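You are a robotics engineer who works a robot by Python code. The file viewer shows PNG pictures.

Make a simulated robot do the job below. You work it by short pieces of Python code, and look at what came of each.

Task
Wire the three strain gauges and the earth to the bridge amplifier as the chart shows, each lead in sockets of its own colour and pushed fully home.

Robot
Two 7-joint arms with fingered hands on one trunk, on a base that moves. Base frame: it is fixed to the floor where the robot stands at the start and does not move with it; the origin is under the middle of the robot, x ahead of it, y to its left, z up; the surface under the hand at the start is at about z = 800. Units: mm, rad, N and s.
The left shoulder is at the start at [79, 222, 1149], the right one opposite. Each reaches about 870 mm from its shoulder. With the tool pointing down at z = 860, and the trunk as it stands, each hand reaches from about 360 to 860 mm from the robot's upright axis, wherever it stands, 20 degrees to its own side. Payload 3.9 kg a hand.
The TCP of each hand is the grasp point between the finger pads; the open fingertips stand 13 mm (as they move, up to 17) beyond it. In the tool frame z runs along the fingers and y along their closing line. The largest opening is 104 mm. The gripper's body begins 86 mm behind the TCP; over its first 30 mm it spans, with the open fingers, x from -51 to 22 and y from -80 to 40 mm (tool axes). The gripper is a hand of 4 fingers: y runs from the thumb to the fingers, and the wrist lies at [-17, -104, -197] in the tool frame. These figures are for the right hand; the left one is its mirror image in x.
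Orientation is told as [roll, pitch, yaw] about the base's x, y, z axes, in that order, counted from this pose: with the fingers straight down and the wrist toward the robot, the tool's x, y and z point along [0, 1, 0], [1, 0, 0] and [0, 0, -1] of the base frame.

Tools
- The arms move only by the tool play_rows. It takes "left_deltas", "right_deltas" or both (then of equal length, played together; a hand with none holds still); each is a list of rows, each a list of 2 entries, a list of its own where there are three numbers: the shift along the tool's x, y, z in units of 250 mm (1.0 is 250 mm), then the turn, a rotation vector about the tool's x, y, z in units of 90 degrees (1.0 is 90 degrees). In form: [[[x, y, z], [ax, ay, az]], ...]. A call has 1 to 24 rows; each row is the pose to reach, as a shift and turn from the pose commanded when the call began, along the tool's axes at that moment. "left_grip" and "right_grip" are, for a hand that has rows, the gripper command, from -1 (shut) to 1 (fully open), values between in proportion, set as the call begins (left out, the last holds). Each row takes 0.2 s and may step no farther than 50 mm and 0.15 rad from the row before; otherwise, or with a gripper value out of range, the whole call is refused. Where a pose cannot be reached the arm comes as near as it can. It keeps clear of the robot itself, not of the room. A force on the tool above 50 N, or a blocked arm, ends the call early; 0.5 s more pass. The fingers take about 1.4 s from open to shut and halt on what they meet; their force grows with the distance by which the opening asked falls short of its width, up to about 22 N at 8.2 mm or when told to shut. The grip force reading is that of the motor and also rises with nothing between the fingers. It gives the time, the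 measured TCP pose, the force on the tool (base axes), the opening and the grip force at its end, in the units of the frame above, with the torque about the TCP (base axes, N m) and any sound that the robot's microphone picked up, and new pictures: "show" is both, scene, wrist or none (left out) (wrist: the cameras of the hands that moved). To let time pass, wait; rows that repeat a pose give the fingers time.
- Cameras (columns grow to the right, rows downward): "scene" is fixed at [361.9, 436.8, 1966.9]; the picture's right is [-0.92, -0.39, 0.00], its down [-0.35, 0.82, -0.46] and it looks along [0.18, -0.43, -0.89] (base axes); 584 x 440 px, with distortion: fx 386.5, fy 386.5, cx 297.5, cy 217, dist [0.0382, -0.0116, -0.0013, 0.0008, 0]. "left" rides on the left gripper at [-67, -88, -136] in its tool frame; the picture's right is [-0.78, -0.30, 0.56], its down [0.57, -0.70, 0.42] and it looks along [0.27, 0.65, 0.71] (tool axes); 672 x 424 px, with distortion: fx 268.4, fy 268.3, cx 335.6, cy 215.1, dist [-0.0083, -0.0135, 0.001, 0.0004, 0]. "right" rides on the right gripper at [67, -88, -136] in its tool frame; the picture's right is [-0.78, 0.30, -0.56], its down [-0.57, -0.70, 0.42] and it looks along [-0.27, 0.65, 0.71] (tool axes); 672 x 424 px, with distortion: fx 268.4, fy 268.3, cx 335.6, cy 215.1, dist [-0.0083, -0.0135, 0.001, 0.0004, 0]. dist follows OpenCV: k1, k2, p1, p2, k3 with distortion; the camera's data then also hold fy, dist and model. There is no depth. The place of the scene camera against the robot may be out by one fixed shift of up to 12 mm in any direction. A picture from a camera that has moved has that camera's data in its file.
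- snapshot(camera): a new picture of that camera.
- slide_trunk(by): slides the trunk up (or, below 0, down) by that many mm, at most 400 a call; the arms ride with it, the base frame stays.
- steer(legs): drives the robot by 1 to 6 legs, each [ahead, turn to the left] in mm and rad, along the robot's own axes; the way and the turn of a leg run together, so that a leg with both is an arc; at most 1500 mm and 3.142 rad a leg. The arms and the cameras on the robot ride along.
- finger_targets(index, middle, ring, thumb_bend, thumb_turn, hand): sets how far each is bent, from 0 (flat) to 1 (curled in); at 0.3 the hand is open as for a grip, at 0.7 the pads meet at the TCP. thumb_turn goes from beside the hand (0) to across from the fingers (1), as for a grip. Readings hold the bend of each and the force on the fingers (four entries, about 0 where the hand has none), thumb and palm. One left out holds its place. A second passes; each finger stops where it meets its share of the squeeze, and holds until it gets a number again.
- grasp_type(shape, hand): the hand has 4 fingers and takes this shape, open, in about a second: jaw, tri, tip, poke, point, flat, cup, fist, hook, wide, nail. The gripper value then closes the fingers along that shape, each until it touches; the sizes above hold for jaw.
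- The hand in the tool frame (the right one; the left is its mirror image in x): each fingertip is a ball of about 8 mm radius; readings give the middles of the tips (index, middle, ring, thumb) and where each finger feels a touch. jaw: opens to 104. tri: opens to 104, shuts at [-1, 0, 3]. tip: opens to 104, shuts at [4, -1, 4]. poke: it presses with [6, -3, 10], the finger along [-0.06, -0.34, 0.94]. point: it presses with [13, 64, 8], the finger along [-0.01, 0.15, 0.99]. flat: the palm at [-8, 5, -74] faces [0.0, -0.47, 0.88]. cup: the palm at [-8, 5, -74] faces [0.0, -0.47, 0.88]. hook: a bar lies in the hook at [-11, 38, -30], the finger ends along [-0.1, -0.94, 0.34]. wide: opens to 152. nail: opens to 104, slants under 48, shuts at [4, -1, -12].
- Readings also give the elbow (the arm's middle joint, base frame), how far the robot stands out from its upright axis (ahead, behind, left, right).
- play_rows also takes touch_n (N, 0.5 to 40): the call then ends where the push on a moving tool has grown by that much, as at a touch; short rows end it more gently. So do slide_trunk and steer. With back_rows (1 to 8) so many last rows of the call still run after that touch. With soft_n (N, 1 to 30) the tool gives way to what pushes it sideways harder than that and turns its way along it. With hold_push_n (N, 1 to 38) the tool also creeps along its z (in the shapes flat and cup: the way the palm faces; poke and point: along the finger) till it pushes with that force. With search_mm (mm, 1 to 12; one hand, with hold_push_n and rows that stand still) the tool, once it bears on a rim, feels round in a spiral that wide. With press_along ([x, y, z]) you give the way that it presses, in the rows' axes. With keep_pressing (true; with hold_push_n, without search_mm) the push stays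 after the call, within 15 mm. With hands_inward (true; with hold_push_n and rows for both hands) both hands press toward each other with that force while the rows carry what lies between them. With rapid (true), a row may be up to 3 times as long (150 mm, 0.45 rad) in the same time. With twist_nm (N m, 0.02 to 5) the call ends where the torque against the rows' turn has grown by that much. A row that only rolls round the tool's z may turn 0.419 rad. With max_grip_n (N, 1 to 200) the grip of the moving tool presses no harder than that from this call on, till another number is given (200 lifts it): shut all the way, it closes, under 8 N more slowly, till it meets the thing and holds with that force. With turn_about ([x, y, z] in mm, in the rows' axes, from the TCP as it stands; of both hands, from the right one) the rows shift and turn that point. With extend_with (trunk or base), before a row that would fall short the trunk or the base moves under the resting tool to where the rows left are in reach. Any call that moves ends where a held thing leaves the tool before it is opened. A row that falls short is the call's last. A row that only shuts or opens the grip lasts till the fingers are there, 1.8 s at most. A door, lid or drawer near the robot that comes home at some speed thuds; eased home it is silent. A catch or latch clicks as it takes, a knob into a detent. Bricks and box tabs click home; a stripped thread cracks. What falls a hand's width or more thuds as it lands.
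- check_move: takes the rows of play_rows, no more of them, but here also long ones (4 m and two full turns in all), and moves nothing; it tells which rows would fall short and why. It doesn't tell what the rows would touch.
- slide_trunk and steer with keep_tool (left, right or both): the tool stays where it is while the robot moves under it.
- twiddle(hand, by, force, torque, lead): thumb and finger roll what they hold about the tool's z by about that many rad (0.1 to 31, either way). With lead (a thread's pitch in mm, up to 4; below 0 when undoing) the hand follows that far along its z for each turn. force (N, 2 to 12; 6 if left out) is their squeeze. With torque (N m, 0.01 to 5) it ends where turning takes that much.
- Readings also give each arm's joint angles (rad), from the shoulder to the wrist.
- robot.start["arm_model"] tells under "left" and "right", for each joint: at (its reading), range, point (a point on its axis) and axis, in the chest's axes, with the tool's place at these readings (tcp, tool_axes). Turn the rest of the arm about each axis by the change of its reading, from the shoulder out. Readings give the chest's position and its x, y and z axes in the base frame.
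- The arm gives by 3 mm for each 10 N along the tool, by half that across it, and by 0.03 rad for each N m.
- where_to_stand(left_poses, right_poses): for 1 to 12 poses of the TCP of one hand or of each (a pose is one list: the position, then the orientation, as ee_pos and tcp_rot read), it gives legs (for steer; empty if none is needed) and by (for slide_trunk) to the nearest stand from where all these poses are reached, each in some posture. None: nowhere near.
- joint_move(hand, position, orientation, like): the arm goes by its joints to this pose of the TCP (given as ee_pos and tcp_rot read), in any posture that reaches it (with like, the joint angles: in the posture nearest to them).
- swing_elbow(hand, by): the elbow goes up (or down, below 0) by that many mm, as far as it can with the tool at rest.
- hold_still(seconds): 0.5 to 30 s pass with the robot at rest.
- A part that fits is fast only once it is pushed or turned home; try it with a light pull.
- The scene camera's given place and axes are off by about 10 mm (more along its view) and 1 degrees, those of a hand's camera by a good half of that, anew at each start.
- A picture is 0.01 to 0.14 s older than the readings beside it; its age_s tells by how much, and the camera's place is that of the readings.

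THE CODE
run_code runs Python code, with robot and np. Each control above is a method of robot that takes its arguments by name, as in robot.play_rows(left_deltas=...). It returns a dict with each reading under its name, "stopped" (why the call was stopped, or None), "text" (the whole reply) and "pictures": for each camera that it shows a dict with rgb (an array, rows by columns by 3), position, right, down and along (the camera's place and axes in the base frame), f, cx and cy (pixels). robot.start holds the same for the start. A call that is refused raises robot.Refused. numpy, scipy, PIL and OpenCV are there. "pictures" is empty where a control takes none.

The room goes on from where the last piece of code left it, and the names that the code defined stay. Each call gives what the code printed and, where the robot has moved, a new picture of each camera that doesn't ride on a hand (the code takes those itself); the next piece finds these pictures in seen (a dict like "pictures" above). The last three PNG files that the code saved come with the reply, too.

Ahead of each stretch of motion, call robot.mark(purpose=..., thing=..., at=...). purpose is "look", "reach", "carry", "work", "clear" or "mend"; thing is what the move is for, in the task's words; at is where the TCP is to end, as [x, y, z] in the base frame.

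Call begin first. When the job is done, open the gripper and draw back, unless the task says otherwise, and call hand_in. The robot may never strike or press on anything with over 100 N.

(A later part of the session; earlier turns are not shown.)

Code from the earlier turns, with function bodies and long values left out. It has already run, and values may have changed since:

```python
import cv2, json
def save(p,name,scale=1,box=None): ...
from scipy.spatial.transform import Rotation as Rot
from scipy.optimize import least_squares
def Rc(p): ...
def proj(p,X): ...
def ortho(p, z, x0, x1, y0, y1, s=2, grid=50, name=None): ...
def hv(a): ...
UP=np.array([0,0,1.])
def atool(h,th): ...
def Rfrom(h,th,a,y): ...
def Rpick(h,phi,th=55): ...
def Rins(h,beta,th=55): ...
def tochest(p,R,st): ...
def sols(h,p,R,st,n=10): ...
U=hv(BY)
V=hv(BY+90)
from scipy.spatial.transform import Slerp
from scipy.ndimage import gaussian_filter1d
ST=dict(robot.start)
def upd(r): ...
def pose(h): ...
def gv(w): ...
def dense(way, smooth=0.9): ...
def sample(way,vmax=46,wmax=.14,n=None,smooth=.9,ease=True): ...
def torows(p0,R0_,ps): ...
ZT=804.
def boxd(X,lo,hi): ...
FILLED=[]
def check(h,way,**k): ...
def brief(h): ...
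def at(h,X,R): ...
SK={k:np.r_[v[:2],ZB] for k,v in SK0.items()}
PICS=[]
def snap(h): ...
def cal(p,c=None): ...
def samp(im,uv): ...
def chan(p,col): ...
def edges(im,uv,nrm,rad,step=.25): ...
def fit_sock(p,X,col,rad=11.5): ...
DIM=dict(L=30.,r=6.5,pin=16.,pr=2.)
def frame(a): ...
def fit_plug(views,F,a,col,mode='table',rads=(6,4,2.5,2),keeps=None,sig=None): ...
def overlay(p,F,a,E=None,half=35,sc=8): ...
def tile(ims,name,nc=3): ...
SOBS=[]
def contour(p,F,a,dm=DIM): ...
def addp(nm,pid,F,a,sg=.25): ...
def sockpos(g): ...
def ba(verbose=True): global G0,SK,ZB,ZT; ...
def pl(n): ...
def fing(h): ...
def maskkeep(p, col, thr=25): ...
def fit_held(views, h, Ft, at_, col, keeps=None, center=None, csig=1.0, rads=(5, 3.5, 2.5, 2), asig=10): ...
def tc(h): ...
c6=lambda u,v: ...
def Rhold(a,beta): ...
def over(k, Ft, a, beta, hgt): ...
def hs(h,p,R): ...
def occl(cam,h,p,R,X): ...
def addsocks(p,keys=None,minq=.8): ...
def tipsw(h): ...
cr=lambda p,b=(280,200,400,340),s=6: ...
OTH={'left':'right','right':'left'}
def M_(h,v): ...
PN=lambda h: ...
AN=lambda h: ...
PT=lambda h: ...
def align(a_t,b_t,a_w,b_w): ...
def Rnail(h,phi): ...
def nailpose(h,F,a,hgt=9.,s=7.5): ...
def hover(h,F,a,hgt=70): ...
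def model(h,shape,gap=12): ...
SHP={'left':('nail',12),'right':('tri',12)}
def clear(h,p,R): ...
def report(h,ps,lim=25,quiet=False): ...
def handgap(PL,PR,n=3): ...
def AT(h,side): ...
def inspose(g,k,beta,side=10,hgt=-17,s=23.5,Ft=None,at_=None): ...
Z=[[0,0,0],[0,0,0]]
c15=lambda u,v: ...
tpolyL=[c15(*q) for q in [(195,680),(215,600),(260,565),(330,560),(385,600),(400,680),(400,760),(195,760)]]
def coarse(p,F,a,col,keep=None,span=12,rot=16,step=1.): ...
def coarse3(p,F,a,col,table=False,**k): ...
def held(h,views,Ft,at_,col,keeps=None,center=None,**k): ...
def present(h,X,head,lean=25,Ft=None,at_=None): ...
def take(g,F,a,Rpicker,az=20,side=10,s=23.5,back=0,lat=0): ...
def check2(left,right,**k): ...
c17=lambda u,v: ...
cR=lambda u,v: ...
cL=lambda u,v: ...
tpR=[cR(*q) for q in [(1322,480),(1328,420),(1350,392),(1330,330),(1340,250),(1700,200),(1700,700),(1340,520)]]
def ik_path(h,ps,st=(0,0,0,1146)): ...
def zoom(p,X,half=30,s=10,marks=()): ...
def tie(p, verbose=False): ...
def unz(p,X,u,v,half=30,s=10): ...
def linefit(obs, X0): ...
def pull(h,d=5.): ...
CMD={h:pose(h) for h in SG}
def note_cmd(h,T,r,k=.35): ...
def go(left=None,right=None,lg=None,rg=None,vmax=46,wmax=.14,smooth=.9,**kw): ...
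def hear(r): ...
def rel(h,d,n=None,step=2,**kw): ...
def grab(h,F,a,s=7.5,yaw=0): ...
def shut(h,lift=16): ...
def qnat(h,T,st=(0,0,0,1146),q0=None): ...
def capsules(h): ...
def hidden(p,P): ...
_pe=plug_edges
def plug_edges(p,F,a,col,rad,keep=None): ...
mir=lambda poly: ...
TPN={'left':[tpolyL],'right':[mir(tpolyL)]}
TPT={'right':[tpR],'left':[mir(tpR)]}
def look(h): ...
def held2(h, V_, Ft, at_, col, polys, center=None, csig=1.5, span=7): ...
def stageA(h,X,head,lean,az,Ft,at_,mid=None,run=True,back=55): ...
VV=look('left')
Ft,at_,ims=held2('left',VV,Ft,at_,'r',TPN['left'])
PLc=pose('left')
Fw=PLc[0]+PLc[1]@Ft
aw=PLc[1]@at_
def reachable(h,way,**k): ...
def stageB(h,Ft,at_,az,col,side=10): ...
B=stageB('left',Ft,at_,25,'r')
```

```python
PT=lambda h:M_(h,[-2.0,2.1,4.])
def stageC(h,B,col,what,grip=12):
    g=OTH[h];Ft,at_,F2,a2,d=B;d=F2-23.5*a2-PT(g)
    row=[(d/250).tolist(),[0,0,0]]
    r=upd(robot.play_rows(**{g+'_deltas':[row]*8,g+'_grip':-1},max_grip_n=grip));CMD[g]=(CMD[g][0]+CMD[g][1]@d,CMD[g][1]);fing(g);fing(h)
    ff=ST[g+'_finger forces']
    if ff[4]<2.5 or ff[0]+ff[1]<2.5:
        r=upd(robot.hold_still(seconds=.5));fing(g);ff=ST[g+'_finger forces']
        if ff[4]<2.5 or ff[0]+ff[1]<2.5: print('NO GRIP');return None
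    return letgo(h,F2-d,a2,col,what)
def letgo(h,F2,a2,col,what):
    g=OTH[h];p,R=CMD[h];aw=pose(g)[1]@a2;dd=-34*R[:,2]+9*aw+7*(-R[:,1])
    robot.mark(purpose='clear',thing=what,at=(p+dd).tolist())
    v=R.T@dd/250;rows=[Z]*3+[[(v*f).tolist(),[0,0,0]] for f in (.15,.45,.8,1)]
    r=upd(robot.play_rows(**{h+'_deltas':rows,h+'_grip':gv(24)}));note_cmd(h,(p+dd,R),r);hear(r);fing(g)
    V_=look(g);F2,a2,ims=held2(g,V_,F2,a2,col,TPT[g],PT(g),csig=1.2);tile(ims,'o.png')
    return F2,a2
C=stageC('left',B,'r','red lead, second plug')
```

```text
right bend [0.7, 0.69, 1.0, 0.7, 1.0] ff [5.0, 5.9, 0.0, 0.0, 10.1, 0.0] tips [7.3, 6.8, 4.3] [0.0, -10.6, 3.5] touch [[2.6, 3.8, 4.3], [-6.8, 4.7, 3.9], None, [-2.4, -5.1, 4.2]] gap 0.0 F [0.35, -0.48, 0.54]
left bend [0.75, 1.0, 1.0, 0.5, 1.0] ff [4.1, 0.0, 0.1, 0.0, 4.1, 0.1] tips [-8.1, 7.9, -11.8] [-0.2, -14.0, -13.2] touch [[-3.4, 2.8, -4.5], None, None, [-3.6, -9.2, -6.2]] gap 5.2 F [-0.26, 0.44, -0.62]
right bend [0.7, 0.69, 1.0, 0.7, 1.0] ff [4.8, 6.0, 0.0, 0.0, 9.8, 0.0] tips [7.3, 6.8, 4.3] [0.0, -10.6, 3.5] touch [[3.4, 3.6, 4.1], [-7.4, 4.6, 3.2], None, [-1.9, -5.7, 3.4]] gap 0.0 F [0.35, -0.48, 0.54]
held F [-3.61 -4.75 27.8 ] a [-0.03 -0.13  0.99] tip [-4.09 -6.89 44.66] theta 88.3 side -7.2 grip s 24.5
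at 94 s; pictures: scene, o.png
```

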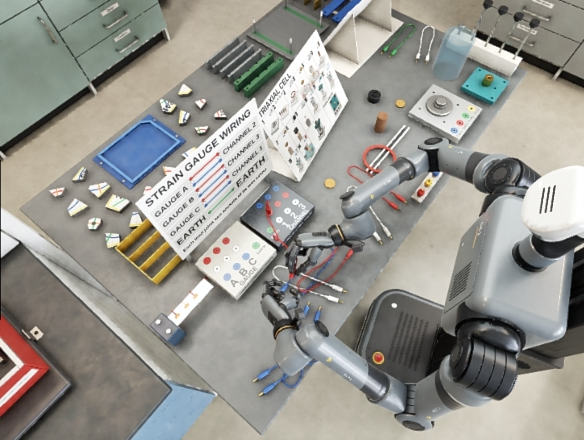

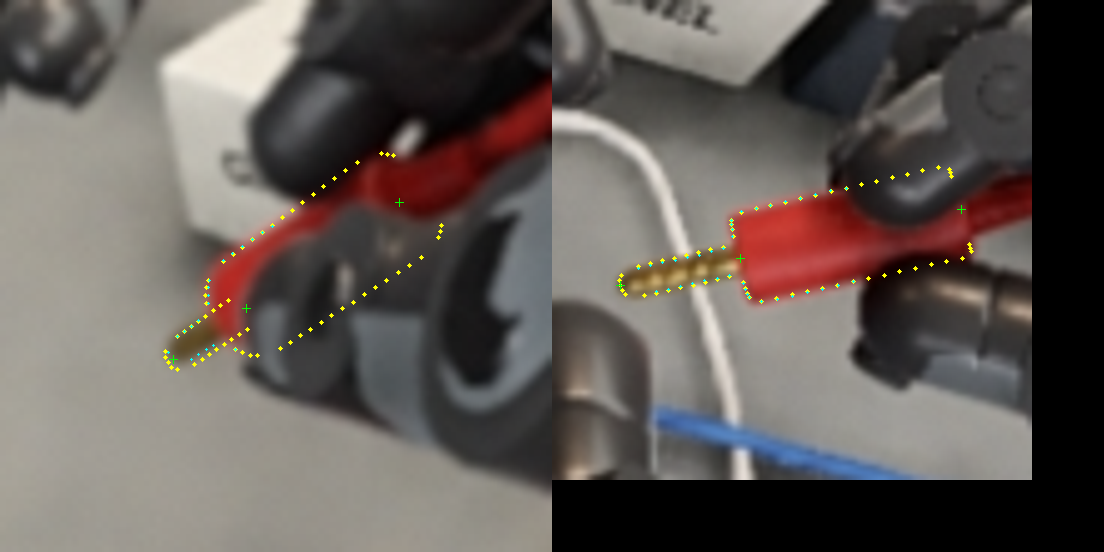

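```python
def vec_edges(p,uv,n,cin,rad):
    im=np.asarray(p['rgb'],float);t=np.arange(-rad,rad+.01,.25);pts=uv[:,None]+t[None,:,None]*n[:,None]
    C=np.stack([samp(im[...,k],pts) for k in range(3)],-1);g=np.gradient(gaussian_filter1d(C,2,axis=1,mode='nearest'),.25,axis=1)
    ci=np.stack([samp(im[...,k],cin) for k in range(3)],-1);co=np.stack([samp(im[...,k],uv+2.5*n) for k in range(3)],-1)
    d=co-ci;dn=np.linalg.norm(d,axis=1);g=(g*(d/(dn[:,None]+1e-6))[:,None]).sum(-1)
    gw=g*np.exp(-.5*(t/rad)**2);j=gw.argmax(1);i=np.arange(len(uv));win=np.clip(g-g[i,j][:,None]*.5,0,None)*(np.abs(t[None]-t[j][:,None])<1.4)
    return uv+((win*t).sum(1)/(win.sum(1)+1e-9))[:,None]*n,np.clip(g[i,j],0,None)
def plug_edges(p,F,a,col,rad,keep=None):
    P,N,T,Sx=contour(p,F,a);uv=proj(p,P);tg=proj(p,P+.3*N)-uv;n=np.c_[tg[:,1],-tg[:,0]];n/=np.linalg.norm(n,axis=1)[:,None]
    cs=np.where(T==2,-DIM['L']/2,np.where(T==3,DIM['pin']-4,Sx));cin=proj(p,F+cs[:,None]*a);n*=np.sign(((uv-cin)*n).sum(1))[:,None]
    pin=(T==1)|(T==3)
    if col=='w' or p.get('vec'): e,g=vec_edges(p,uv,n,uv-2*n,rad)
    else: e,g=edges(chan(p,col),uv,n,rad)
    e2,g2=vec_edges(p,uv,n,cin,min(rad,2.)) if rad<2.6 else edges(chan(p,'gold'),uv,n,3)
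    w=np.where(pin,.8*np.clip((g2-3)/12,0,1),np.clip((g-3)/(.6*np.percentile(g[~pin],80)+1e-6),0,1));e[pin]=e2[pin]
    hull=cv2.convexHull(uv[~pin].astype(np.float32))
    for i in np.where(pin)[0]:
        if cv2.pointPolygonTest(hull,(float(uv[i,0]),float(uv[i,1])),True)>-1.2: w[i]=0
    for poly in keep or []:
        poly=np.array(poly,np.float32)
        for i in range(len(w)):
            if cv2.pointPolygonTest(poly,(float(uv[i,0]),float(uv[i,1])),True)>-.5: w[i]=0
    ins=(uv[:,0]>2)&(uv[:,0]<p['rgb'].shape[1]-3)&(uv[:,1]>2)&(uv[:,1]<p['rgb'].shape[0]-3)
    return e,n,w*ins*~hidden(p,P)
DIM['pin']=16.5
def stageD(g,k,beta,C,what,watch=None,run=True,via=None):
    SHP[g]=('tri',8);T=inspose(g,k,beta,hgt=9,Ft=C[0],at_=C[1]);p,R=CMD[g];sl=Slerp([0,1],Rot.from_matrix([R,T[1]]))
    m=(p+T[0])/2;m[2]=max(p[2],T[0][2])+30+5*len(FILLED)**.5*2
    way=(via or [(m,sl(.6).as_matrix())])+[(T[0]+[0,0,32],T[1]),T];h=OTH[g]
    W={g:way,h:watch or [CMD[h]]};check2(W['left'],W['right'],vmax=42);report(g,[inspose(g,k,beta,hgt=-17,Ft=C[0],at_=C[1])])
    Pw=W[h][-1];cam=dict(cal(PICS[1 if h=='left' else 2]));p0,R0_=cam['tcp'];Rr=Pw[1]@R0_.T
    cam['position']=Pw[0]+Rr@(cam['position']-p0)
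    for kk in ('right','down','along'): cam[kk]=Rr@cam[kk]
    v=SK[k]-cam['position'];print('watcher sees socket at',proj(cam,SK[k]),'dist',round(np.linalg.norm(v)),'heading',round(np.rad2deg(np.arctan2(v[1],v[0]))),'elev',round(np.rad2deg(np.arcsin(-v[2]/np.linalg.norm(v)))))
    if run:
        robot.mark(purpose='carry',thing=what,at=(T[0]-[0,0,26]).tolist())
        go(**{x:W[x] for x in W if x==g or watch},vmax=42,smooth=.6);fing(g)
def aim(g,k,C,col):
    n=len(SOBS);V_=look(g);import io,contextlib
    with contextlib.redirect_stdout(io.StringIO()): V_=[tie(q) for q in V_]
    print('sockets used',[sum(o[0]==q['id'] for o in SOBS) for q in V_])
    for q in V_: q['vec']=True
    p,R=pose(g);own0=cal(V_[0]);F=p+R@C[0];F=F+(np.array(V_[0]['position'])-own0['position'])+np.cross(Rot.from_matrix(Rc(V_[0])@Rc(own0).T).as_rotvec(),F-own0['position'])
    Ft,at_,ims=fit_held(V_,g,R.T@(F-p),C[1],col,[TPT[g],None],F*0+R.T@(F-p)-24*C[1],1.,rads=(3,2.5,2,2,1.6),asig=3)
    tip=p+R@(Ft+DIM['pin']*at_);aw=R@at_
    tile(ims+[zoom(q,tip,28,10,[tip,SK[k]]) for q in V_],'o.png',2);print('tip - socket',tip-SK[k],'axis',aw)
    return tip-SK[k],aw,V_
stageD('right','Cr',18,C,'red lead, second plug',run=False)
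```

```text
left 9 rows {}
right 9 rows {'chart': (18.9, 'rpip', 8)}
hands (32.9, 'itip', 'itip') 0
['every row is in reach']
right 1 rows {'boxes': (12.4, 'tn2', 0), 'chart': (15.4, 'rpip', 0)}
watcher sees socket at [324.29 127.52] dist 390 heading -26 elev 31
at 94 s; pictures: scene
```

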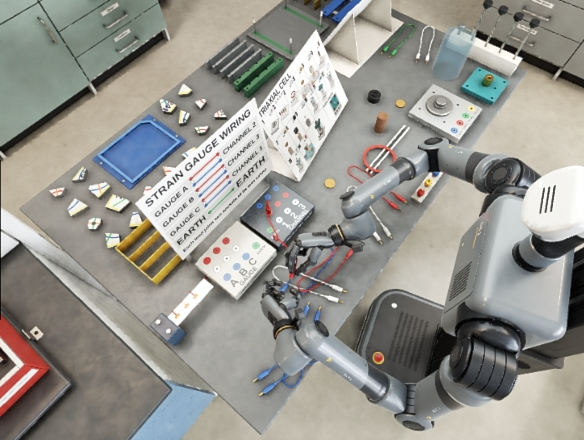

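```python
def fit_held(views,h,Ft,at_,col,keeps=None,center=None,csig=1.,rads=(5,3.5,2.5,2),asig=10,axs=None):
    F0=np.array(Ft,float);a0=np.array(at_,float);a0/=np.linalg.norm(a0);e1,e2=frame(a0)
    def mk(x): aa=a0+(e1*x[3]+e2*x[4])/30;aa/=np.linalg.norm(aa);return F0+x[:3],aa
    W=lambda p,x:(p['hp'][0]+p['hp'][1]@mk(x)[0],p['hp'][1]@mk(x)[1])
    x=np.zeros(5)
    for rad in rads:
        E=[plug_edges(p,*W(p,x),col,rad*(.6 if p['cam']=='scene' else 1),keeps[i] if keeps else None) for i,p in enumerate(views)]
        def f(x):
            o=[((proj(p,contour(p,*W(p,x))[0])-e)*n).sum(1)*w*p.get('wt',1) for p,(e,n,w) in zip(views,E)];c=rad/5
            o=[c*np.sign(r)*np.sqrt(np.log1p((r/c)**2)) for r in o]+[x/[10,10,10,asig,asig]]
            if axs: o.append([x[:3]@a0/axs])
            if center is not None: F,a=mk(x);o.append(np.cross(center-F,a)/csig)
            return np.concatenate(o)
        x=least_squares(f,x,max_nfev=15).x
    F,a=mk(x);ims=[]
    for p,e in zip(views,E):
        hf=int(np.clip(9000/np.linalg.norm(p['position']-W(p,x)[0]),18,55));ims.append(overlay(p,*W(p,x),e,hf,280//hf))
    print('held F',F,'a',a,'tip',F+17*a,'theta',round(np.rad2deg(np.arctan2(a[2],abs(a[0]))),1),'side',round(np.rad2deg(np.arcsin(a[1])),1),'grip s',None if center is None else round(float((F-center)@a),1))
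    return F,a,ims
import io,contextlib
def aim(g,k,C,col,watch=True):
    V_=look(g)
    with contextlib.redirect_stdout(io.StringIO()): V_=[tie(q) for q in V_]
    print('sockets used',[sum(o[0]==q['id'] for o in SOBS) for q in V_])
    for q in V_: q['vec']=True
    p,R=pose(g);own0=cal(V_[0]);F=p+R@C[0];F=F+(np.array(V_[0]['position'])-own0['position'])+np.cross(Rot.from_matrix(Rc(V_[0])@Rc(own0).T).as_rotvec(),F-own0['position'])
    Ft=R.T@(F-p);W=V_ if watch else V_[:1]
    Ft,at_,ims=fit_held(W,g,Ft,C[1],col,[TPT[g],None],Ft-24*C[1],.7,rads=(3,2.5,2,2,1.6),asig=4,axs=.6)
    tip=p+R@(Ft+DIM['pin']*at_);aw=R@at_
    tile(ims+[zoom(q,tip,28,10,[tip,SK[k]]) for q in W],'o.png',2);print('tip - socket',tip-SK[k],'axis',aw)
    return tip-SK[k],aw,V_
stageD('right','Cr',18,C,'red lead, second plug')
A=aim('right','Cr',C,'r')
```

```text
left 9 rows {}
right 9 rows {'chart': (18.9, 'rpip', 8)}
hands (32.9, 'itip', 'itip') 0
['every row is in reach']
right 1 rows {'boxes': (12.4, 'tn2', 0), 'chart': (15.4, 'rpip', 0)}
watcher sees socket at [324.29 127.52] dist 390 heading -26 elev 31
right t 95.9 stop: None p [762.0, 88.8, 900.1] F [0.1, 0.1, -0.2] T [-0.04, 0.0, 0.01] gap 0.0 grip 12.2 ff [6.7, 8.3, 0.1, 0.0, 12.3, 0.0] q [1.44, 0.147, -1.009, 0.527, -2.361, 0.925, -2.402]
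   err [-1.62  2.57  1.81] [-0.    0.12  0.09]
right bend [0.7, 0.69, 1.0, 0.7, 1.0] ff [6.7, 8.3, 0.1, 0.0, 12.3, 0.0] tips [7.3, 6.8, 4.3] [-0.4, -9.9, 3.0] touch [[3.4, 4.3, 3.9], [-7.2, 4.7, 3.7], None, [-2.2, -4.6, 4.1]] gap 0.0 F [0.35, -0.48, 0.54]
sockets used [6, 16]
held F [-4.01 -2.38 27.91] a [-0.06 -0.08  0.99] tip [-5.02 -3.77 44.82] theta 86.6 side -4.7 grip s 23.8
tip - socket [ 1.42  1.78 11.52] axis [ 0.04 -0.03 -1.  ]
at 96 s; pictures: scene, o.png
```

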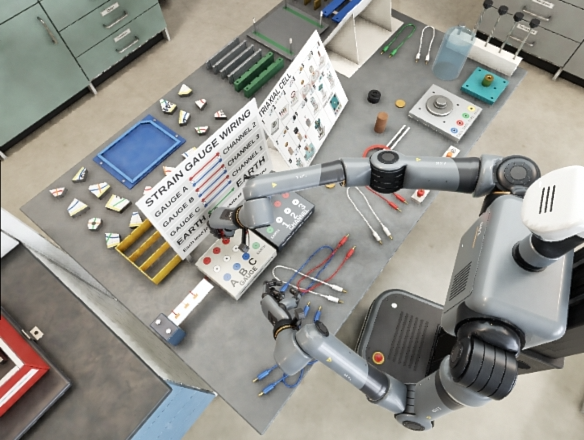

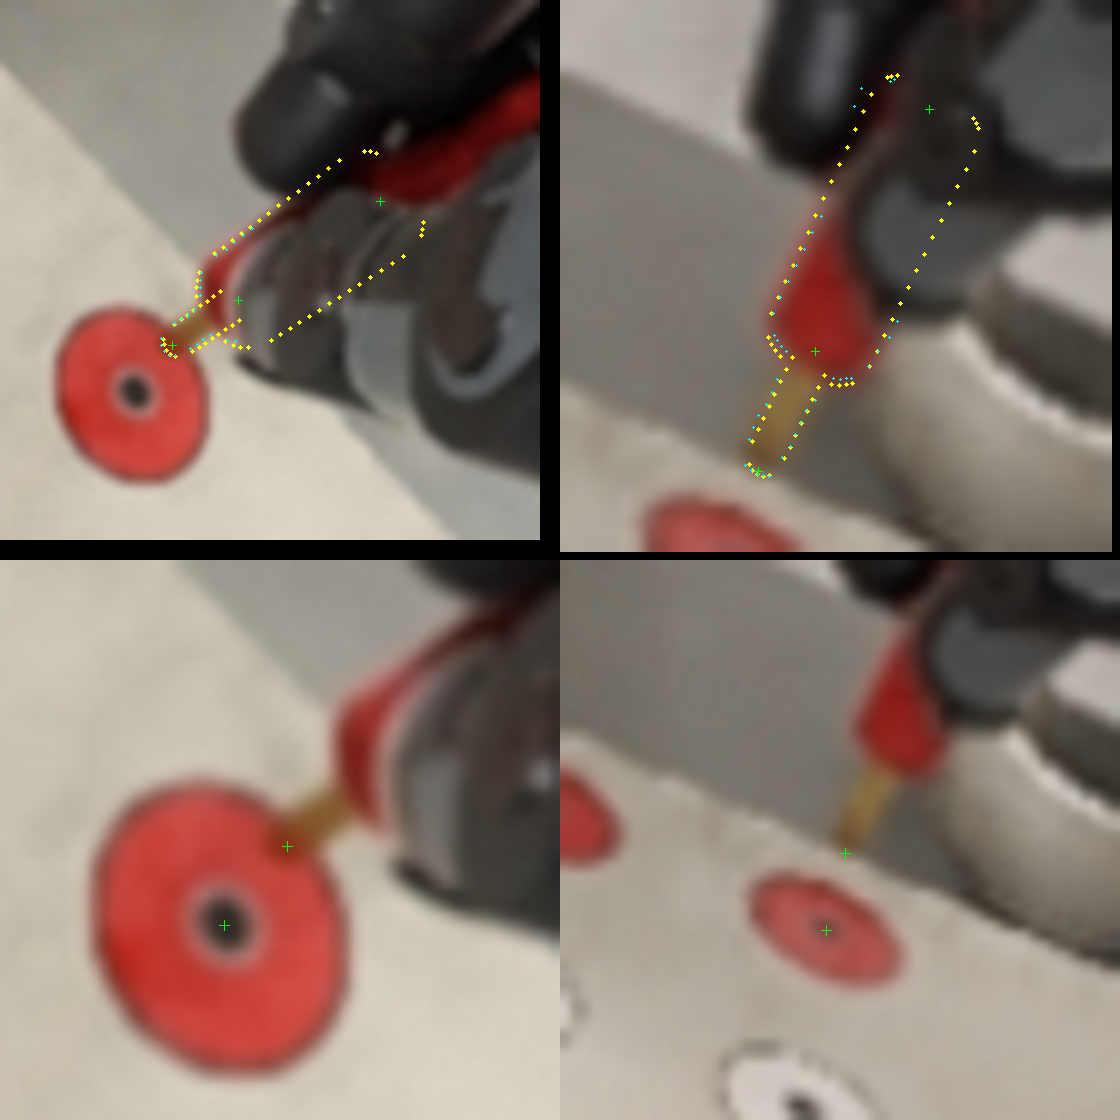

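```python
def plugin(g,k,A,C,what):
    d,aw,_=A;p,R=CMD[g];pm=pose(g)[0];tip=SK[k]+d-pm+p
    rv=np.cross(aw,-UP)*.8;Rr=Rot.from_rotvec(rv).as_matrix()
    T=(tip+[-d[0],-d[1],2.5-d[2]]+Rr@(p-tip),Rr@R);zref=pm[2]-d[2]+(Rr@(p-tip)-(p-tip))[2]
    go(**{g:[T]},vmax=6,wmax=.03)
    r=rel(g,[0,0,-10],step=2.5,touch_n=4.5);dep=zref-pose(g)[0][2];print('depth',round(dep,1))
    if dep<2.6: print('NOT IN');return zref,False
    robot.mark(purpose='work',thing=what,at=[*pose(g)[0][:2],zref-17])
    return zref,press(g,zref)
def press(g,zref,n=9,f=14):
    r=upd(robot.play_rows(**{g+'_deltas':[Z]*n},hold_push_n=f,press_along=(pose(g)[1].T@-UP).tolist()));brief(g);o=hear(r)
    print('depth',round(zref-pose(g)[0][2],1));fing(g);return any('snap' in l for l in o)
zref,ok=plugin('right','Cr',A,C,'red lead, second plug');print(ok)
```

```text
right t 96.9 stop: None p [762.9, 83.2, 890.9] F [0.7, 0.2, -0.2] T [-0.01, 0.01, 0.05] gap 0.0 grip 12.3 ff [6.7, 8.3, 0.1, 0.0, 12.4, 0.0] q [1.426, 0.138, -0.986, 0.485, -2.334, 0.901, -2.44]
   err [-0.28 -1.12  0.88] [-0.   -0.43  0.09]
right t 98.2 stop: None p [762.7, 85.6, 882.2] F [0.1, 0.3, 3.3] T [0.01, 0.02, 0.03] gap 0.0 grip 11.7 ff [6.9, 9.0, 0.0, 0.0, 13.3, 0.1] q [1.428, 0.11, -0.983, 0.433, -2.33, 0.878, -2.463]
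depth 6.5
right t 100.3 stop: None p [761.6, 86.4, 870.9] F [-1.1, -2.0, 9.9] T [-0.02, 0.0, -0.03] gap 0.0 grip 11.7 ff [6.8, 10.3, 0.0, 0.0, 15.6, 0.0] q [1.421, 0.084, -0.984, 0.389, -2.334, 0.845, -2.47]
  !! ['heard: snap']
depth 17.8
right bend [0.7, 0.7, 1.0, 0.7, 1.0] ff [6.8, 10.3, 0.0, 0.0, 15.6, 0.0] tips [7.1, 5.5, 4.0] [-0.2, -10.2, 3.3] touch [[3.3, 4.2, 3.9], [-6.3, 4.9, 3.5], None, [-1.8, -5.5, 3.5]] gap 0.0 F [-1.39, -0.12, 8.41]
True
at 100 s; pictures: scene
```

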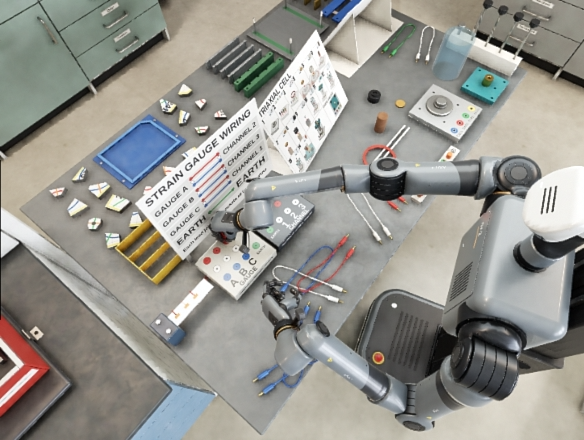

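```python
def finish(g,k,what,away=None,zref=None):
    h=g;Fz=max(ST[h+'_contact_force'][2],ST[h+'_mean force'][2]);d=.8*(Fz+3.2)
    u=(pose(h)[1].T@UP/250);z=pose(h)[0][2]
    r=upd(robot.play_rows(**{h+'_deltas':[[(u*d*f).tolist(),[0,0,0]] for f in (.5,1,1,1,1)]}));Fm=ST[h+'_mean force'][2]
    if Fm>-1.2:
        d2=.8*(Fm+2.8);r=upd(robot.play_rows(**{h+'_deltas':[[(u*d2).tolist(),[0,0,0]]]*4}));Fm=ST[h+'_mean force'][2]
    print('pull: rose',round(pose(h)[0][2]-z,1),'F',ST[h+'_mean force']);hear(r)
    if Fm>-.8 or pose(h)[0][2]-z>4: print('CHECK THE SEAT');return False
    return release(g,k,what,away)
def release(g,k,what,away=None):
    FILLED.append(k) if k not in FILLED else None
    p,R=pose(g);CMD[g]=(p+[0,0,1.5],R);away=away or [(p+[0,0,100]-60*U,R)]
    robot.mark(purpose='clear',thing=what,at=away[-1][0].tolist())
    r=upd(robot.play_rows(**{g+'_deltas':[Z],g+'_grip':gv(22)}));fing(g)
    go(**{g:[(p+[0,0,50],R)]+away},vmax=42,smooth=.6);return True
p,R=pose('right')
finish('right','Cr','red lead, second plug',[(p+[0,0,105]-110*U-60*V,R)])
Ls=snap('left');Rs=snap('right');Ss=snap('scene');save(Ls,'l.png',2);save(Rs,'r.png',2);ortho(Ss,ZT+6,250,850,-450,500,1.8,50,'s.png');
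```

```text
pull: rose 1.1 F [-2.3, 1.26, -4.63]
right bend [0.61, 0.61, 0.95, 0.62, 1.0] ff [0.0, 0.0, 0.1, 0.0, 0.0, 0.0] tips [9.0, 19.6, 4.0] [-0.3, -20.0, 3.1] touch [[2.8, 3.9, 4.0], [-7.0, 4.8, 4.2], None, [-2.2, -4.7, 4.4]] gap 21.5 F [-0.39, 0.53, -1.22]
right t 105.0 stop: None p [640.3, 58.8, 975.7] F [1.0, 0.4, 0.6] T [0.01, 0.01, 0.01] gap 21.3 grip 0.0 ff [0.0, 0.1, 0.0, 0.0, 0.1, 0.0] q [1.379, 0.585, -1.038, 1.422, -2.311, 1.318, -2.061]
   err [ 0.88  0.18 -0.2 ] [ 0.12 -0.11 -0.28]
at 105 s; pictures: scene, l.png, r.png, s.png
```

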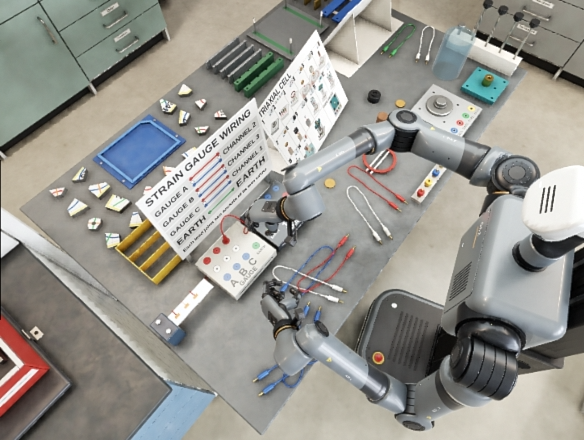

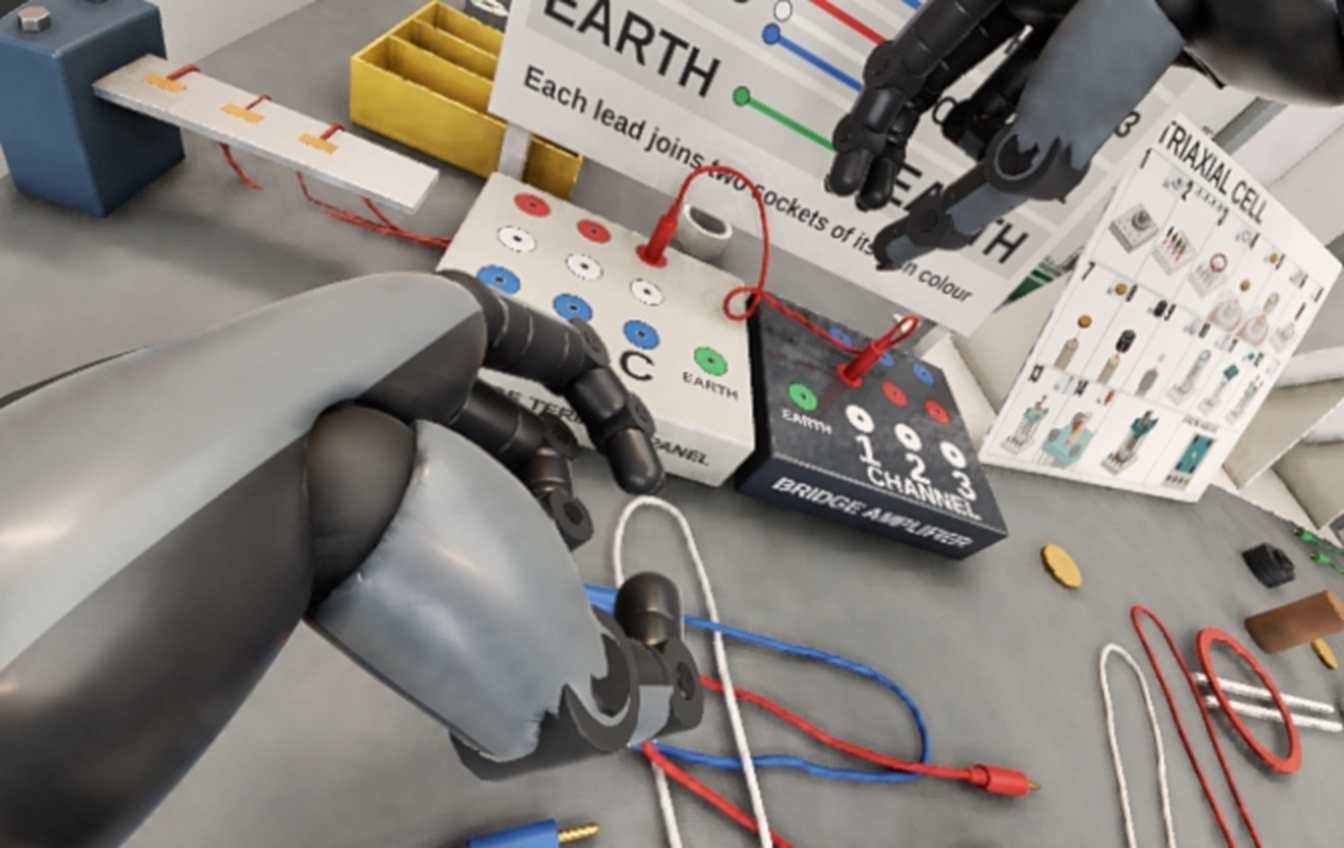

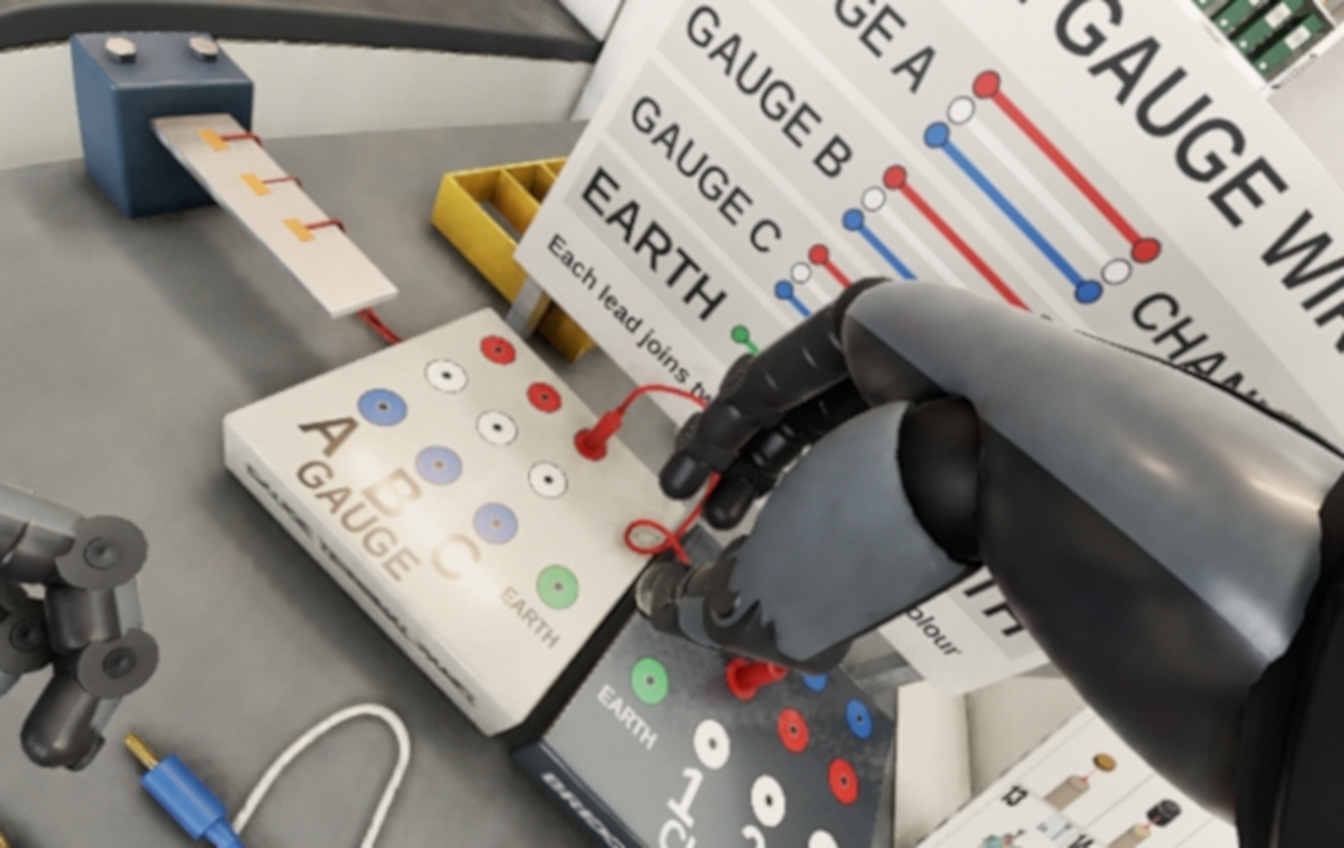

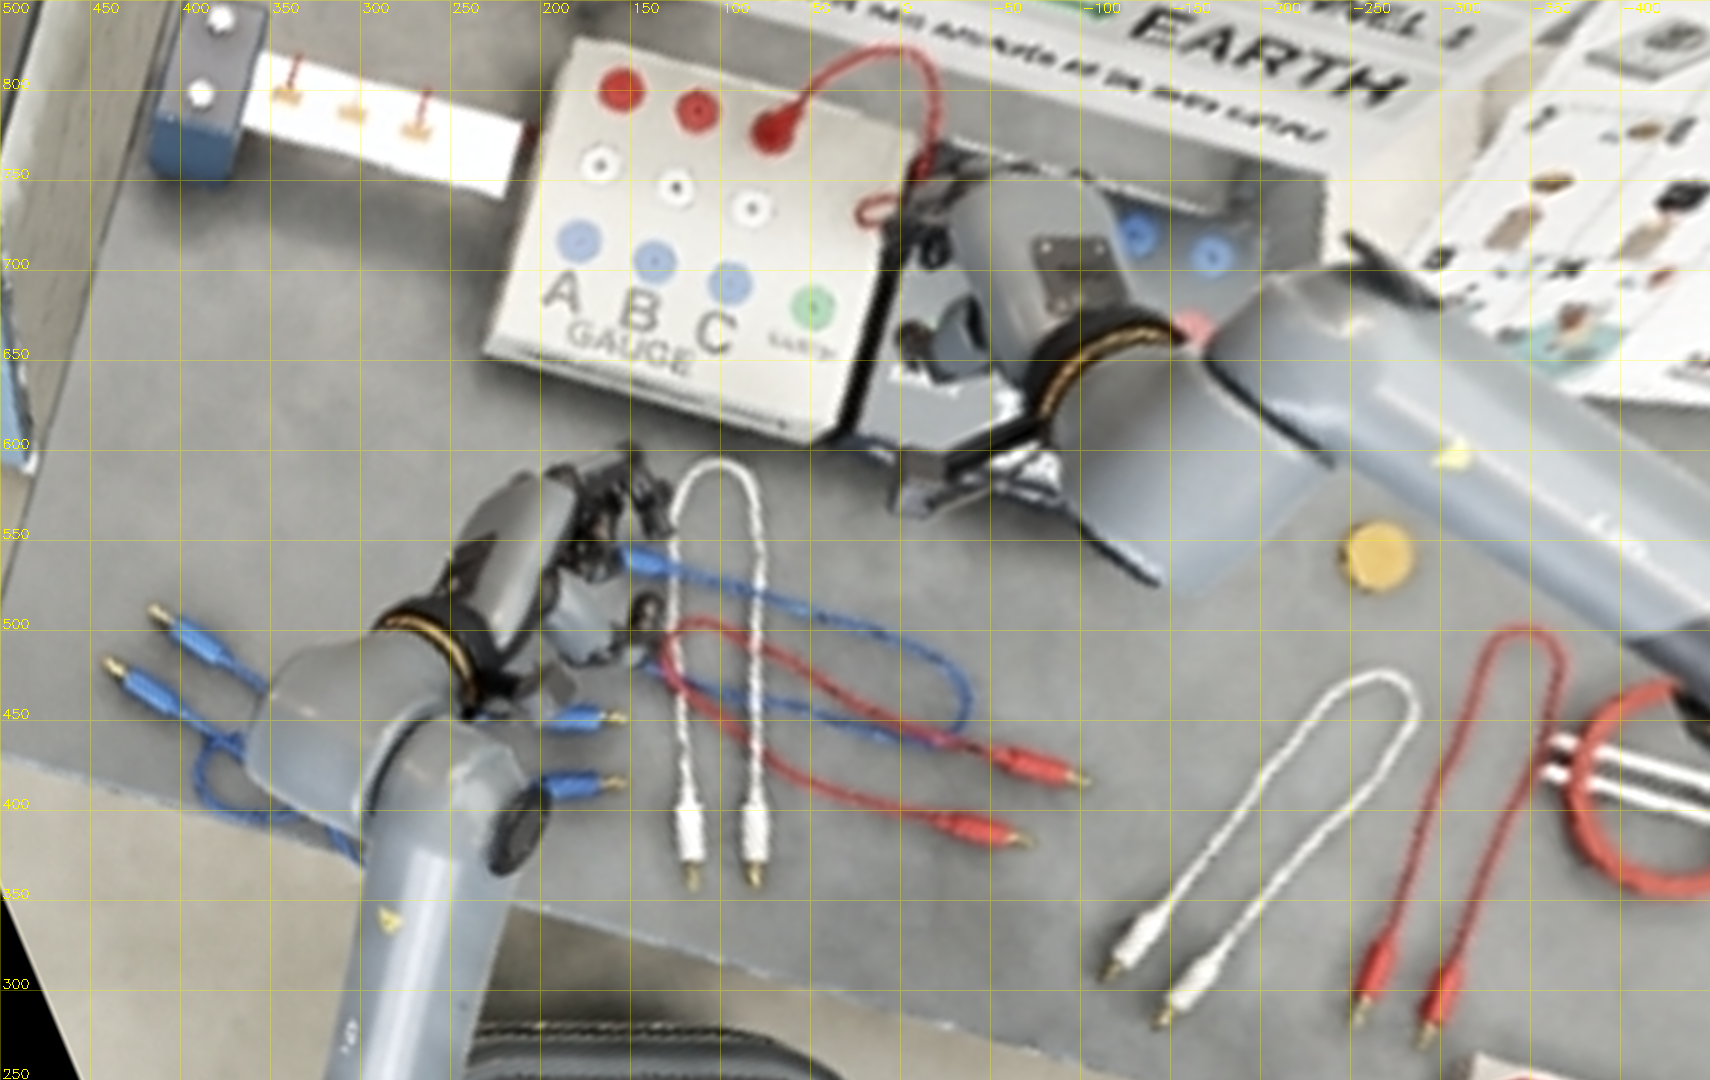

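```python
def locate(views,F,phi,col,span=10,free=False,show=True):
    F=np.r_[np.array(F,float)[:2],ZT+6];a=hv(phi)
    F,a=coarse3(views[0],F,a,col,table=True,span=span if views[0]['cam']!='scene' else min(span,4))
    rads=(2,1.5,1.5) if views[0]['cam']=='scene' else (3,2.5,2,2)
    F,a,q,E=fit_plug(views,F,a,col,mode='free' if free else 'table',rads=rads,sig=[4,4,.6,3,3])
    print('plug',F,'phi',round(np.rad2deg(np.arctan2(a[1],a[0])),1),'tilt',round(np.rad2deg(np.arcsin(-a[2])),1),'q',q)
    ims=[]
    for p,e in zip(views,E):
        hf=int(np.clip(9000/np.linalg.norm(p['position']-F),18,55));ims.append(overlay(p,F,a,e,hf,280//hf))
    return F,a,ims
def tohover(h,F,a,what,other=None,via=None,hgt=66,run=True):
    SHP[h]=('nail',24);Hh=hover(h,F,a,hgt);g=OTH[h];W={h:(via or [])+[Hh],g:other or [CMD[g]]}
    check2(W['left'],W['right']);T=nailpose(h,F,a);report(h,[T]);print('other hand at pick',handgap(*((T,W[g][-1]) if h=='left' else (W[g][-1],T)),1))
    if run:
        robot.mark(purpose='reach',thing=what,at=T[0].tolist());go(**{x:W[x] for x in W if x==h or other},**({h[0]+'g':gv(23)} if abs(ST[h+'_finger_gap']-23)>3 else {}))
F,a,ims=locate([tie(Rs)],(538,160),72,'b',span=14);tile(ims,'o.png')
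tohover('left',F,a,'blue lead, first plug',run=False)
for h in ('left','right'):
    for X in ((372,80),(372,117)):
        for ph in (165,180,195): print(h,X,ph,[np.round(q,2) for q in sols(h,*nailpose(h,np.r_[X,805],hv(ph)),(0,0,0,1146),12)])
```

```text
62 right [('Ab', [0.8, 0.2]), ('Aw', [0.7, 0.2]), ('Ar', [0.5, 0.2]), ('Bb', [0.8, 0.1]), ('Bw', [0.6, 0.2]), ('Br', [0.5, 0.2]), ('Cb', [0.8, 0.1]), ('Cw', [0.4, 0.2]), ('Gg', [0.6, 0.2]), ('Eg', [0.4, 0.0]), ('1w', [0.3, 0.0]), ('2w', [0.1, 0.0]), ('2r', [0.2, 0.1]), ('3r', [0.0, 0.0]), ('3b', [0.1, 0.1])]
plug [543.2  160.68 805.17] phi 74.4 tilt -0.0 q 0.75
left 9 rows {}
right 9 rows {}
hands (71.4, 'wrist', 'cam') 8
['every row is in reach']
left 1 rows {'table': (1.0, 'itip', 0)}
other hand at pick [(85.5, 'wrist', 'cam')]
left (372, 80) 165 [array([ 1.31,  0.61, -1.57,  1.83, -1.9 ,  1.9 , -0.13])]
left (372, 80) 180 [array([ 1.76,  0.49, -2.03,  1.73, -1.36,  1.47,  0.04])]
left (372, 80) 195 [array([ 1.2 ,  0.65, -1.49,  2.05,  1.56, -1.94, -2.55])]
left (372, 117) 165 [array([ 1.31,  0.74, -1.6 ,  1.92, -1.91,  1.86, -0.15])]
left (372, 117) 180 [array([ 1.25,  0.73, -1.54,  1.83, -1.82,  1.9 ,  0.01])]
left (372, 117) 195 [array([ 1.16,  0.73, -1.44,  1.75, -1.75,  1.94,  0.17])]
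right (372, 80) 165 [array([ 1.46,  0.08, -1.62,  1.14, -1.45,  1.84,  0.22])]
right (372, 80) 180 [array([ 1.47,  0.07, -1.61,  1.2 , -1.59,  1.87,  0.05])]
right (372, 80) 195 [array([ 1.47,  0.08, -1.59,  1.29, -1.73,  1.89, -0.13])]
right (372, 117) 165 [array([ 1.48, -0.06, -1.62,  0.96, -1.43,  1.85,  0.18])]
right (372, 117) 180 [array([ 1.49, -0.06, -1.6 ,  1.03, -1.57,  1.88,  0.  ])]
right (372, 117) 195 [array([ 1.49, -0.05, -1.58,  1.13, -1.73,  1.89, -0.17])]
at 105 s; pictures: scene, o.png
```

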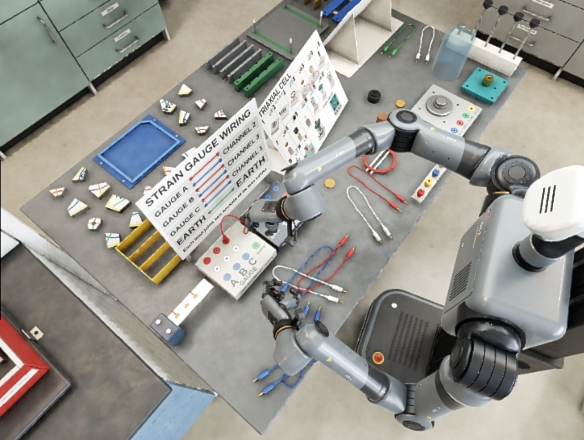

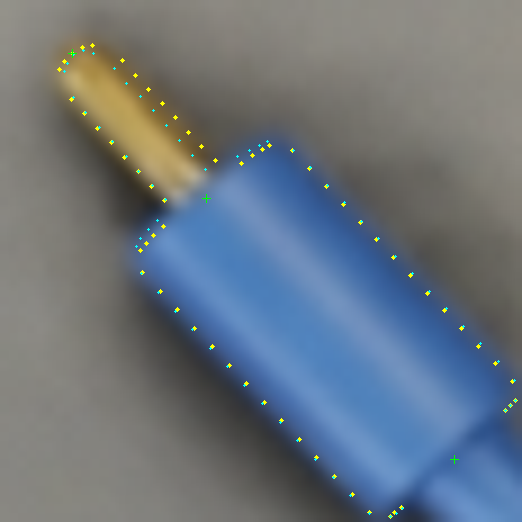

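```python
def pick(h,F,a,col,what,free=False,s=7.5,maxshift=6):
    V_=snap(h);F1,a1,ims=locate([V_],F,np.rad2deg(np.arctan2(a[1],a[0])),col,span=8,free=free)
    if np.linalg.norm((F1-F)[:2])>maxshift: tile(ims+[cr(V_,(0,0,672,424),1)],'o.png');print('MOVED, stop');return None
    grab(h,F1,a1,s);shut(h);return seeheld(h,col,ims)
def seeheld(h,col,ims=()):
    q=snap(h);q['hp']=pose(h);ff=ST[h+'_finger forces']
    Ft,at_,im2=held(h,[q],M_(h,[-3,-2.5,-8.]),M_(h,[-.97,.22,0]),col,[TPN[h]],M_(h,[4,-2.8,-8.5]),csig=2)
    tile(list(ims)+im2+[cr(q,(136,60,536,400),1)],'o.png')
    if min(ff[0],ff[4])<2: print('NOT HELD');return None
    return Ft,at_
what='blue lead, first plug'
tohover('left',F,a,what)
H=pick('left',F,a,'b',what)
```

```text
left 9 rows {}
right 9 rows {}
hands (71.4, 'wrist', 'cam') 8
['every row is in reach']
left 1 rows {'table': (1.0, 'itip', 0)}
other hand at pick [(85.5, 'wrist', 'cam')]
left t 107.3 stop: None p [530.4, 173.0, 853.4] F [0.4, 0.6, 0.1] T [0.01, -0.04, -0.04] gap 23.6 grip 0.2 ff [0.0, 0.0, 0.0, 0.0, 0.0, 0.0] q [0.204, 0.593, -0.454, 2.178, 0.281, -1.484, 0.656]
   err [ 0.98 -0.16  0.43] [-0.11  0.12  0.06]
plug [543.51 160.67 805.17] phi 74.9 tilt -0.0 q 0.92
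left t 108.6 stop: None p [540.8, 157.7, 798.9] F [0.0, -0.4, 1.2] T [0.01, 0.01, 0.06] gap 23.4 grip 0.0 ff [0.0, 0.1, 0.0, 0.1, 0.4, 0.0] q [0.19, 0.552, -0.538, 2.044, 0.195, -1.349, 0.677]
   err [-1.78 -0.37 -1.07] [-0.1   0.24 -0.38]
left t 110.1 stop: stopped in row 4 (left hand): the force on the tool changed by as much as was asked; the commanded pose now lies on the row's line, as far along as the tool got p [542.8, 158.2, 796.0] F [0.6, 0.7, -0.5] T [-0.03, -0.01, -0.03] gap 24.5 grip 0.0 ff [0.0, 0.0, 0.1, 0.1, 0.3, 0.0] q [0.188, 0.548, -0.541, 2.033, 0.19, -1.337, 0.677]
  !! ["stopped in row 4 (left hand): the force on the tool changed by as much as was asked; the commanded pose now lies on the row's line, as far along as the tool got"]
left bend [0.72, 0.93, 0.95, 0.5, 1.0] ff [0.0, 0.0, 0.1, 0.1, 0.3, 0.0] tips [-9.3, 18.8, -11.6] [-0.4, -20.5, -12.6] touch [None, None, None, [3.4, -46.7, -11.0]] gap 24.5 F [0.05, 0.0, 0.13]
(array([560.83, 147.47, 807.58]), array([522.36, 159.44, 808.64])) aim [541.55 153.44 805.17]
left t 112.0 stop: None p [542.4, 157.9, 795.5] F [-0.5, 0.5, 3.5] T [-0.03, 0.02, -0.01] gap 8.1 grip 5.4 ff [4.7, 0.0, 0.0, 0.1, 6.5, 0.0] q [0.187, 0.548, -0.541, 2.032, 0.188, -1.335, 0.677]
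left bend [0.75, 0.98, 1.0, 0.5, 1.0] ff [4.7, 0.0, 0.0, 0.1, 6.5, 0.0] tips [-8.7, 7.8, -12.4] [-0.6, -14.5, -13.6] touch [[-7.5, 3.0, -10.7], None, None, [-3.2, -8.8, -9.2]] gap 8.1 F [0.4, 0.3, 2.72]
left t 113.0 stop: None p [541.6, 158.1, 809.4] F [0.7, 1.0, 0.2] T [-0.01, 0.02, 0.01] gap 7.5 grip 5.2 ff [3.7, 0.0, 0.0, 0.1, 3.5, 0.0] q [0.202, 0.55, -0.527, 2.059, 0.206, -1.377, 0.674]
left bend [0.75, 0.99, 1.0, 0.5, 1.0] ff [3.7, 0.0, 0.0, 0.1, 3.5, 0.0] tips [-8.7, 7.8, -12.4] [-0.6, -14.5, -13.6] touch [[-5.5, 2.9, -12.2], None, None, [-2.5, -8.3, -12.4]] gap 7.5 F [0.4, 0.3, 2.72]
held F [  3.44  -0.83 -10.35] a [ 0.96  0.27 -0.02] tip [ 19.79   3.84 -10.69] theta -1.2 side 15.9 grip s 7.7
at 113 s; pictures: scene, o.png
```

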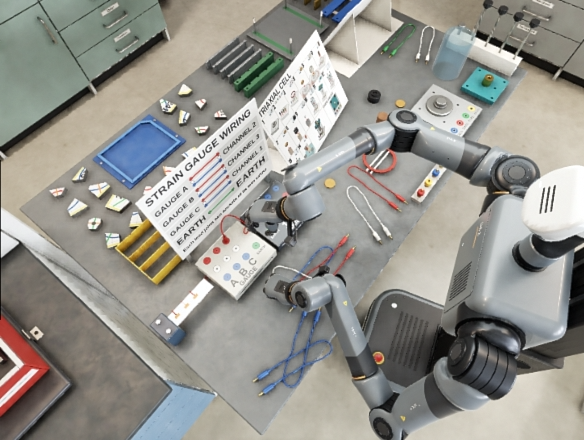

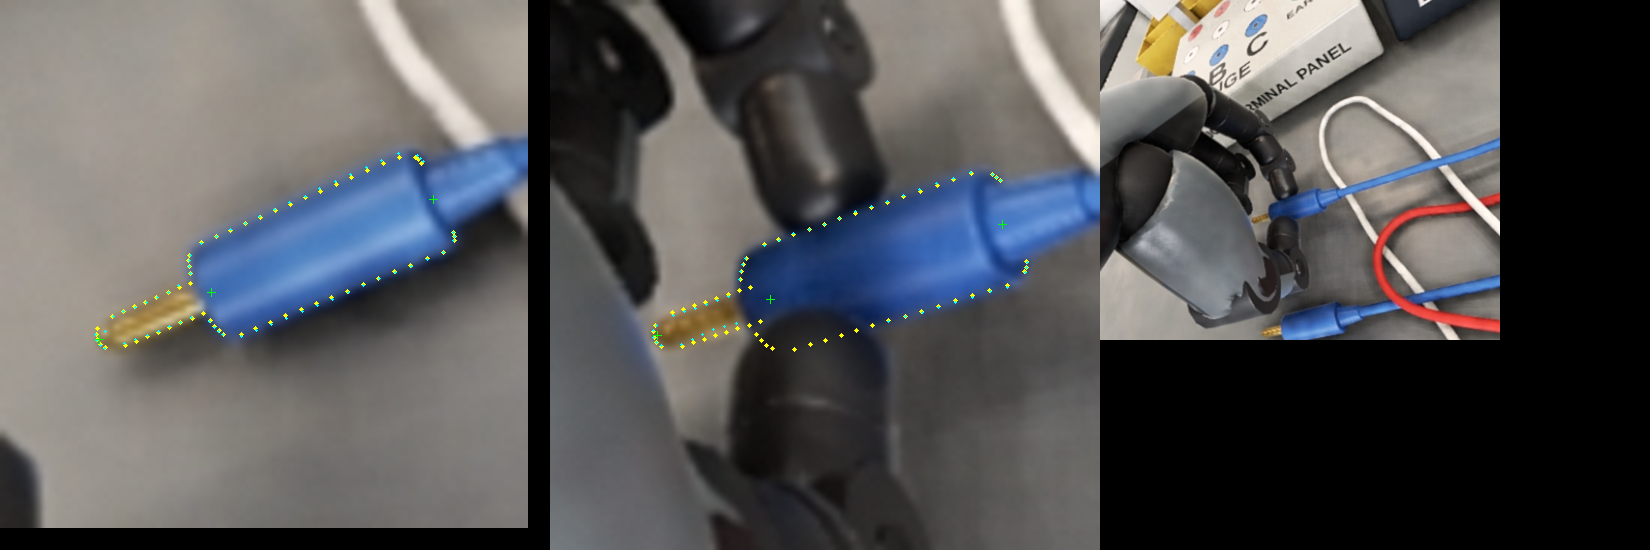

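```python
def handover(h,H,X,head,lean,az,col,what,mid=None):
    robot.mark(purpose='carry',thing=what,at=list(X))
    stageA(h,X,head,lean,az,*H,mid=mid)
    if ST['stopped']: return None
    V_=look(h);Ft,at_,ims=held2(h,V_,*H,col,TPN[h]);tile(ims+[cr(V_[0],(250,120,550,380) if h=='left' else (121,120,421,380),2),cr(V_[1],(186,150,486,410),2)],'p.png',2)
    P=pose(h);print('plug axis',P[1]@at_);return Ft,at_
H2=handover('left',H,[520,105,895],-3,20,32,'b',what)
```

```text
left 12 rows {}
right 12 rows {}
hands (32.1, 'cam', 'cam') 4
['every row is in reach']
left t 116.0 stop: None p [522.1, 93.5, 892.5] F [0.9, 0.1, -0.3] T [-0.01, -0.06, -0.01] gap 6.5 grip 5.0 ff [4.1, 0.0, 0.1, 0.0, 4.0, 0.1] q [-0.031, 0.22, -0.049, 2.14, 0.99, -1.19, 0.883]
   err [ 0.92 -0.63 -2.07] [0.24 0.07 0.23]
right t 116.0 stop: None p [521.9, 66.7, 967.0] F [0.2, 0.0, 0.1] T [0.02, 0.02, 0.02] gap 24.7 grip 0.1 ff [0.1, 0.0, 0.1, 0.0, 0.0, 0.0] q [1.07, 0.949, -0.981, 2.026, -2.356, 0.824, -2.047]
   err [ 0.96 -0.77 -1.72] [ 0.04 -0.17 -0.27]
left bend [0.75, 0.99, 1.0, 0.5, 1.0] ff [4.1, 0.0, 0.1, 0.0, 4.0, 0.1] tips [-7.9, 8.7, -12.7] [-0.4, -14.4, -12.2] touch [[-5.6, 3.5, -11.5], None, None, [-1.7, -8.0, -11.5]] gap 6.5 F [0.4, 0.3, 2.72]
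held F [  4.88  -1.83 -11.87] a [ 0.96  0.27 -0.08] tip [ 21.19   2.78 -13.16] theta -4.5 side 15.7 grip s None
plug axis [ 0.01  0.4  -0.92]
at 117 s; pictures: scene, p.png
```

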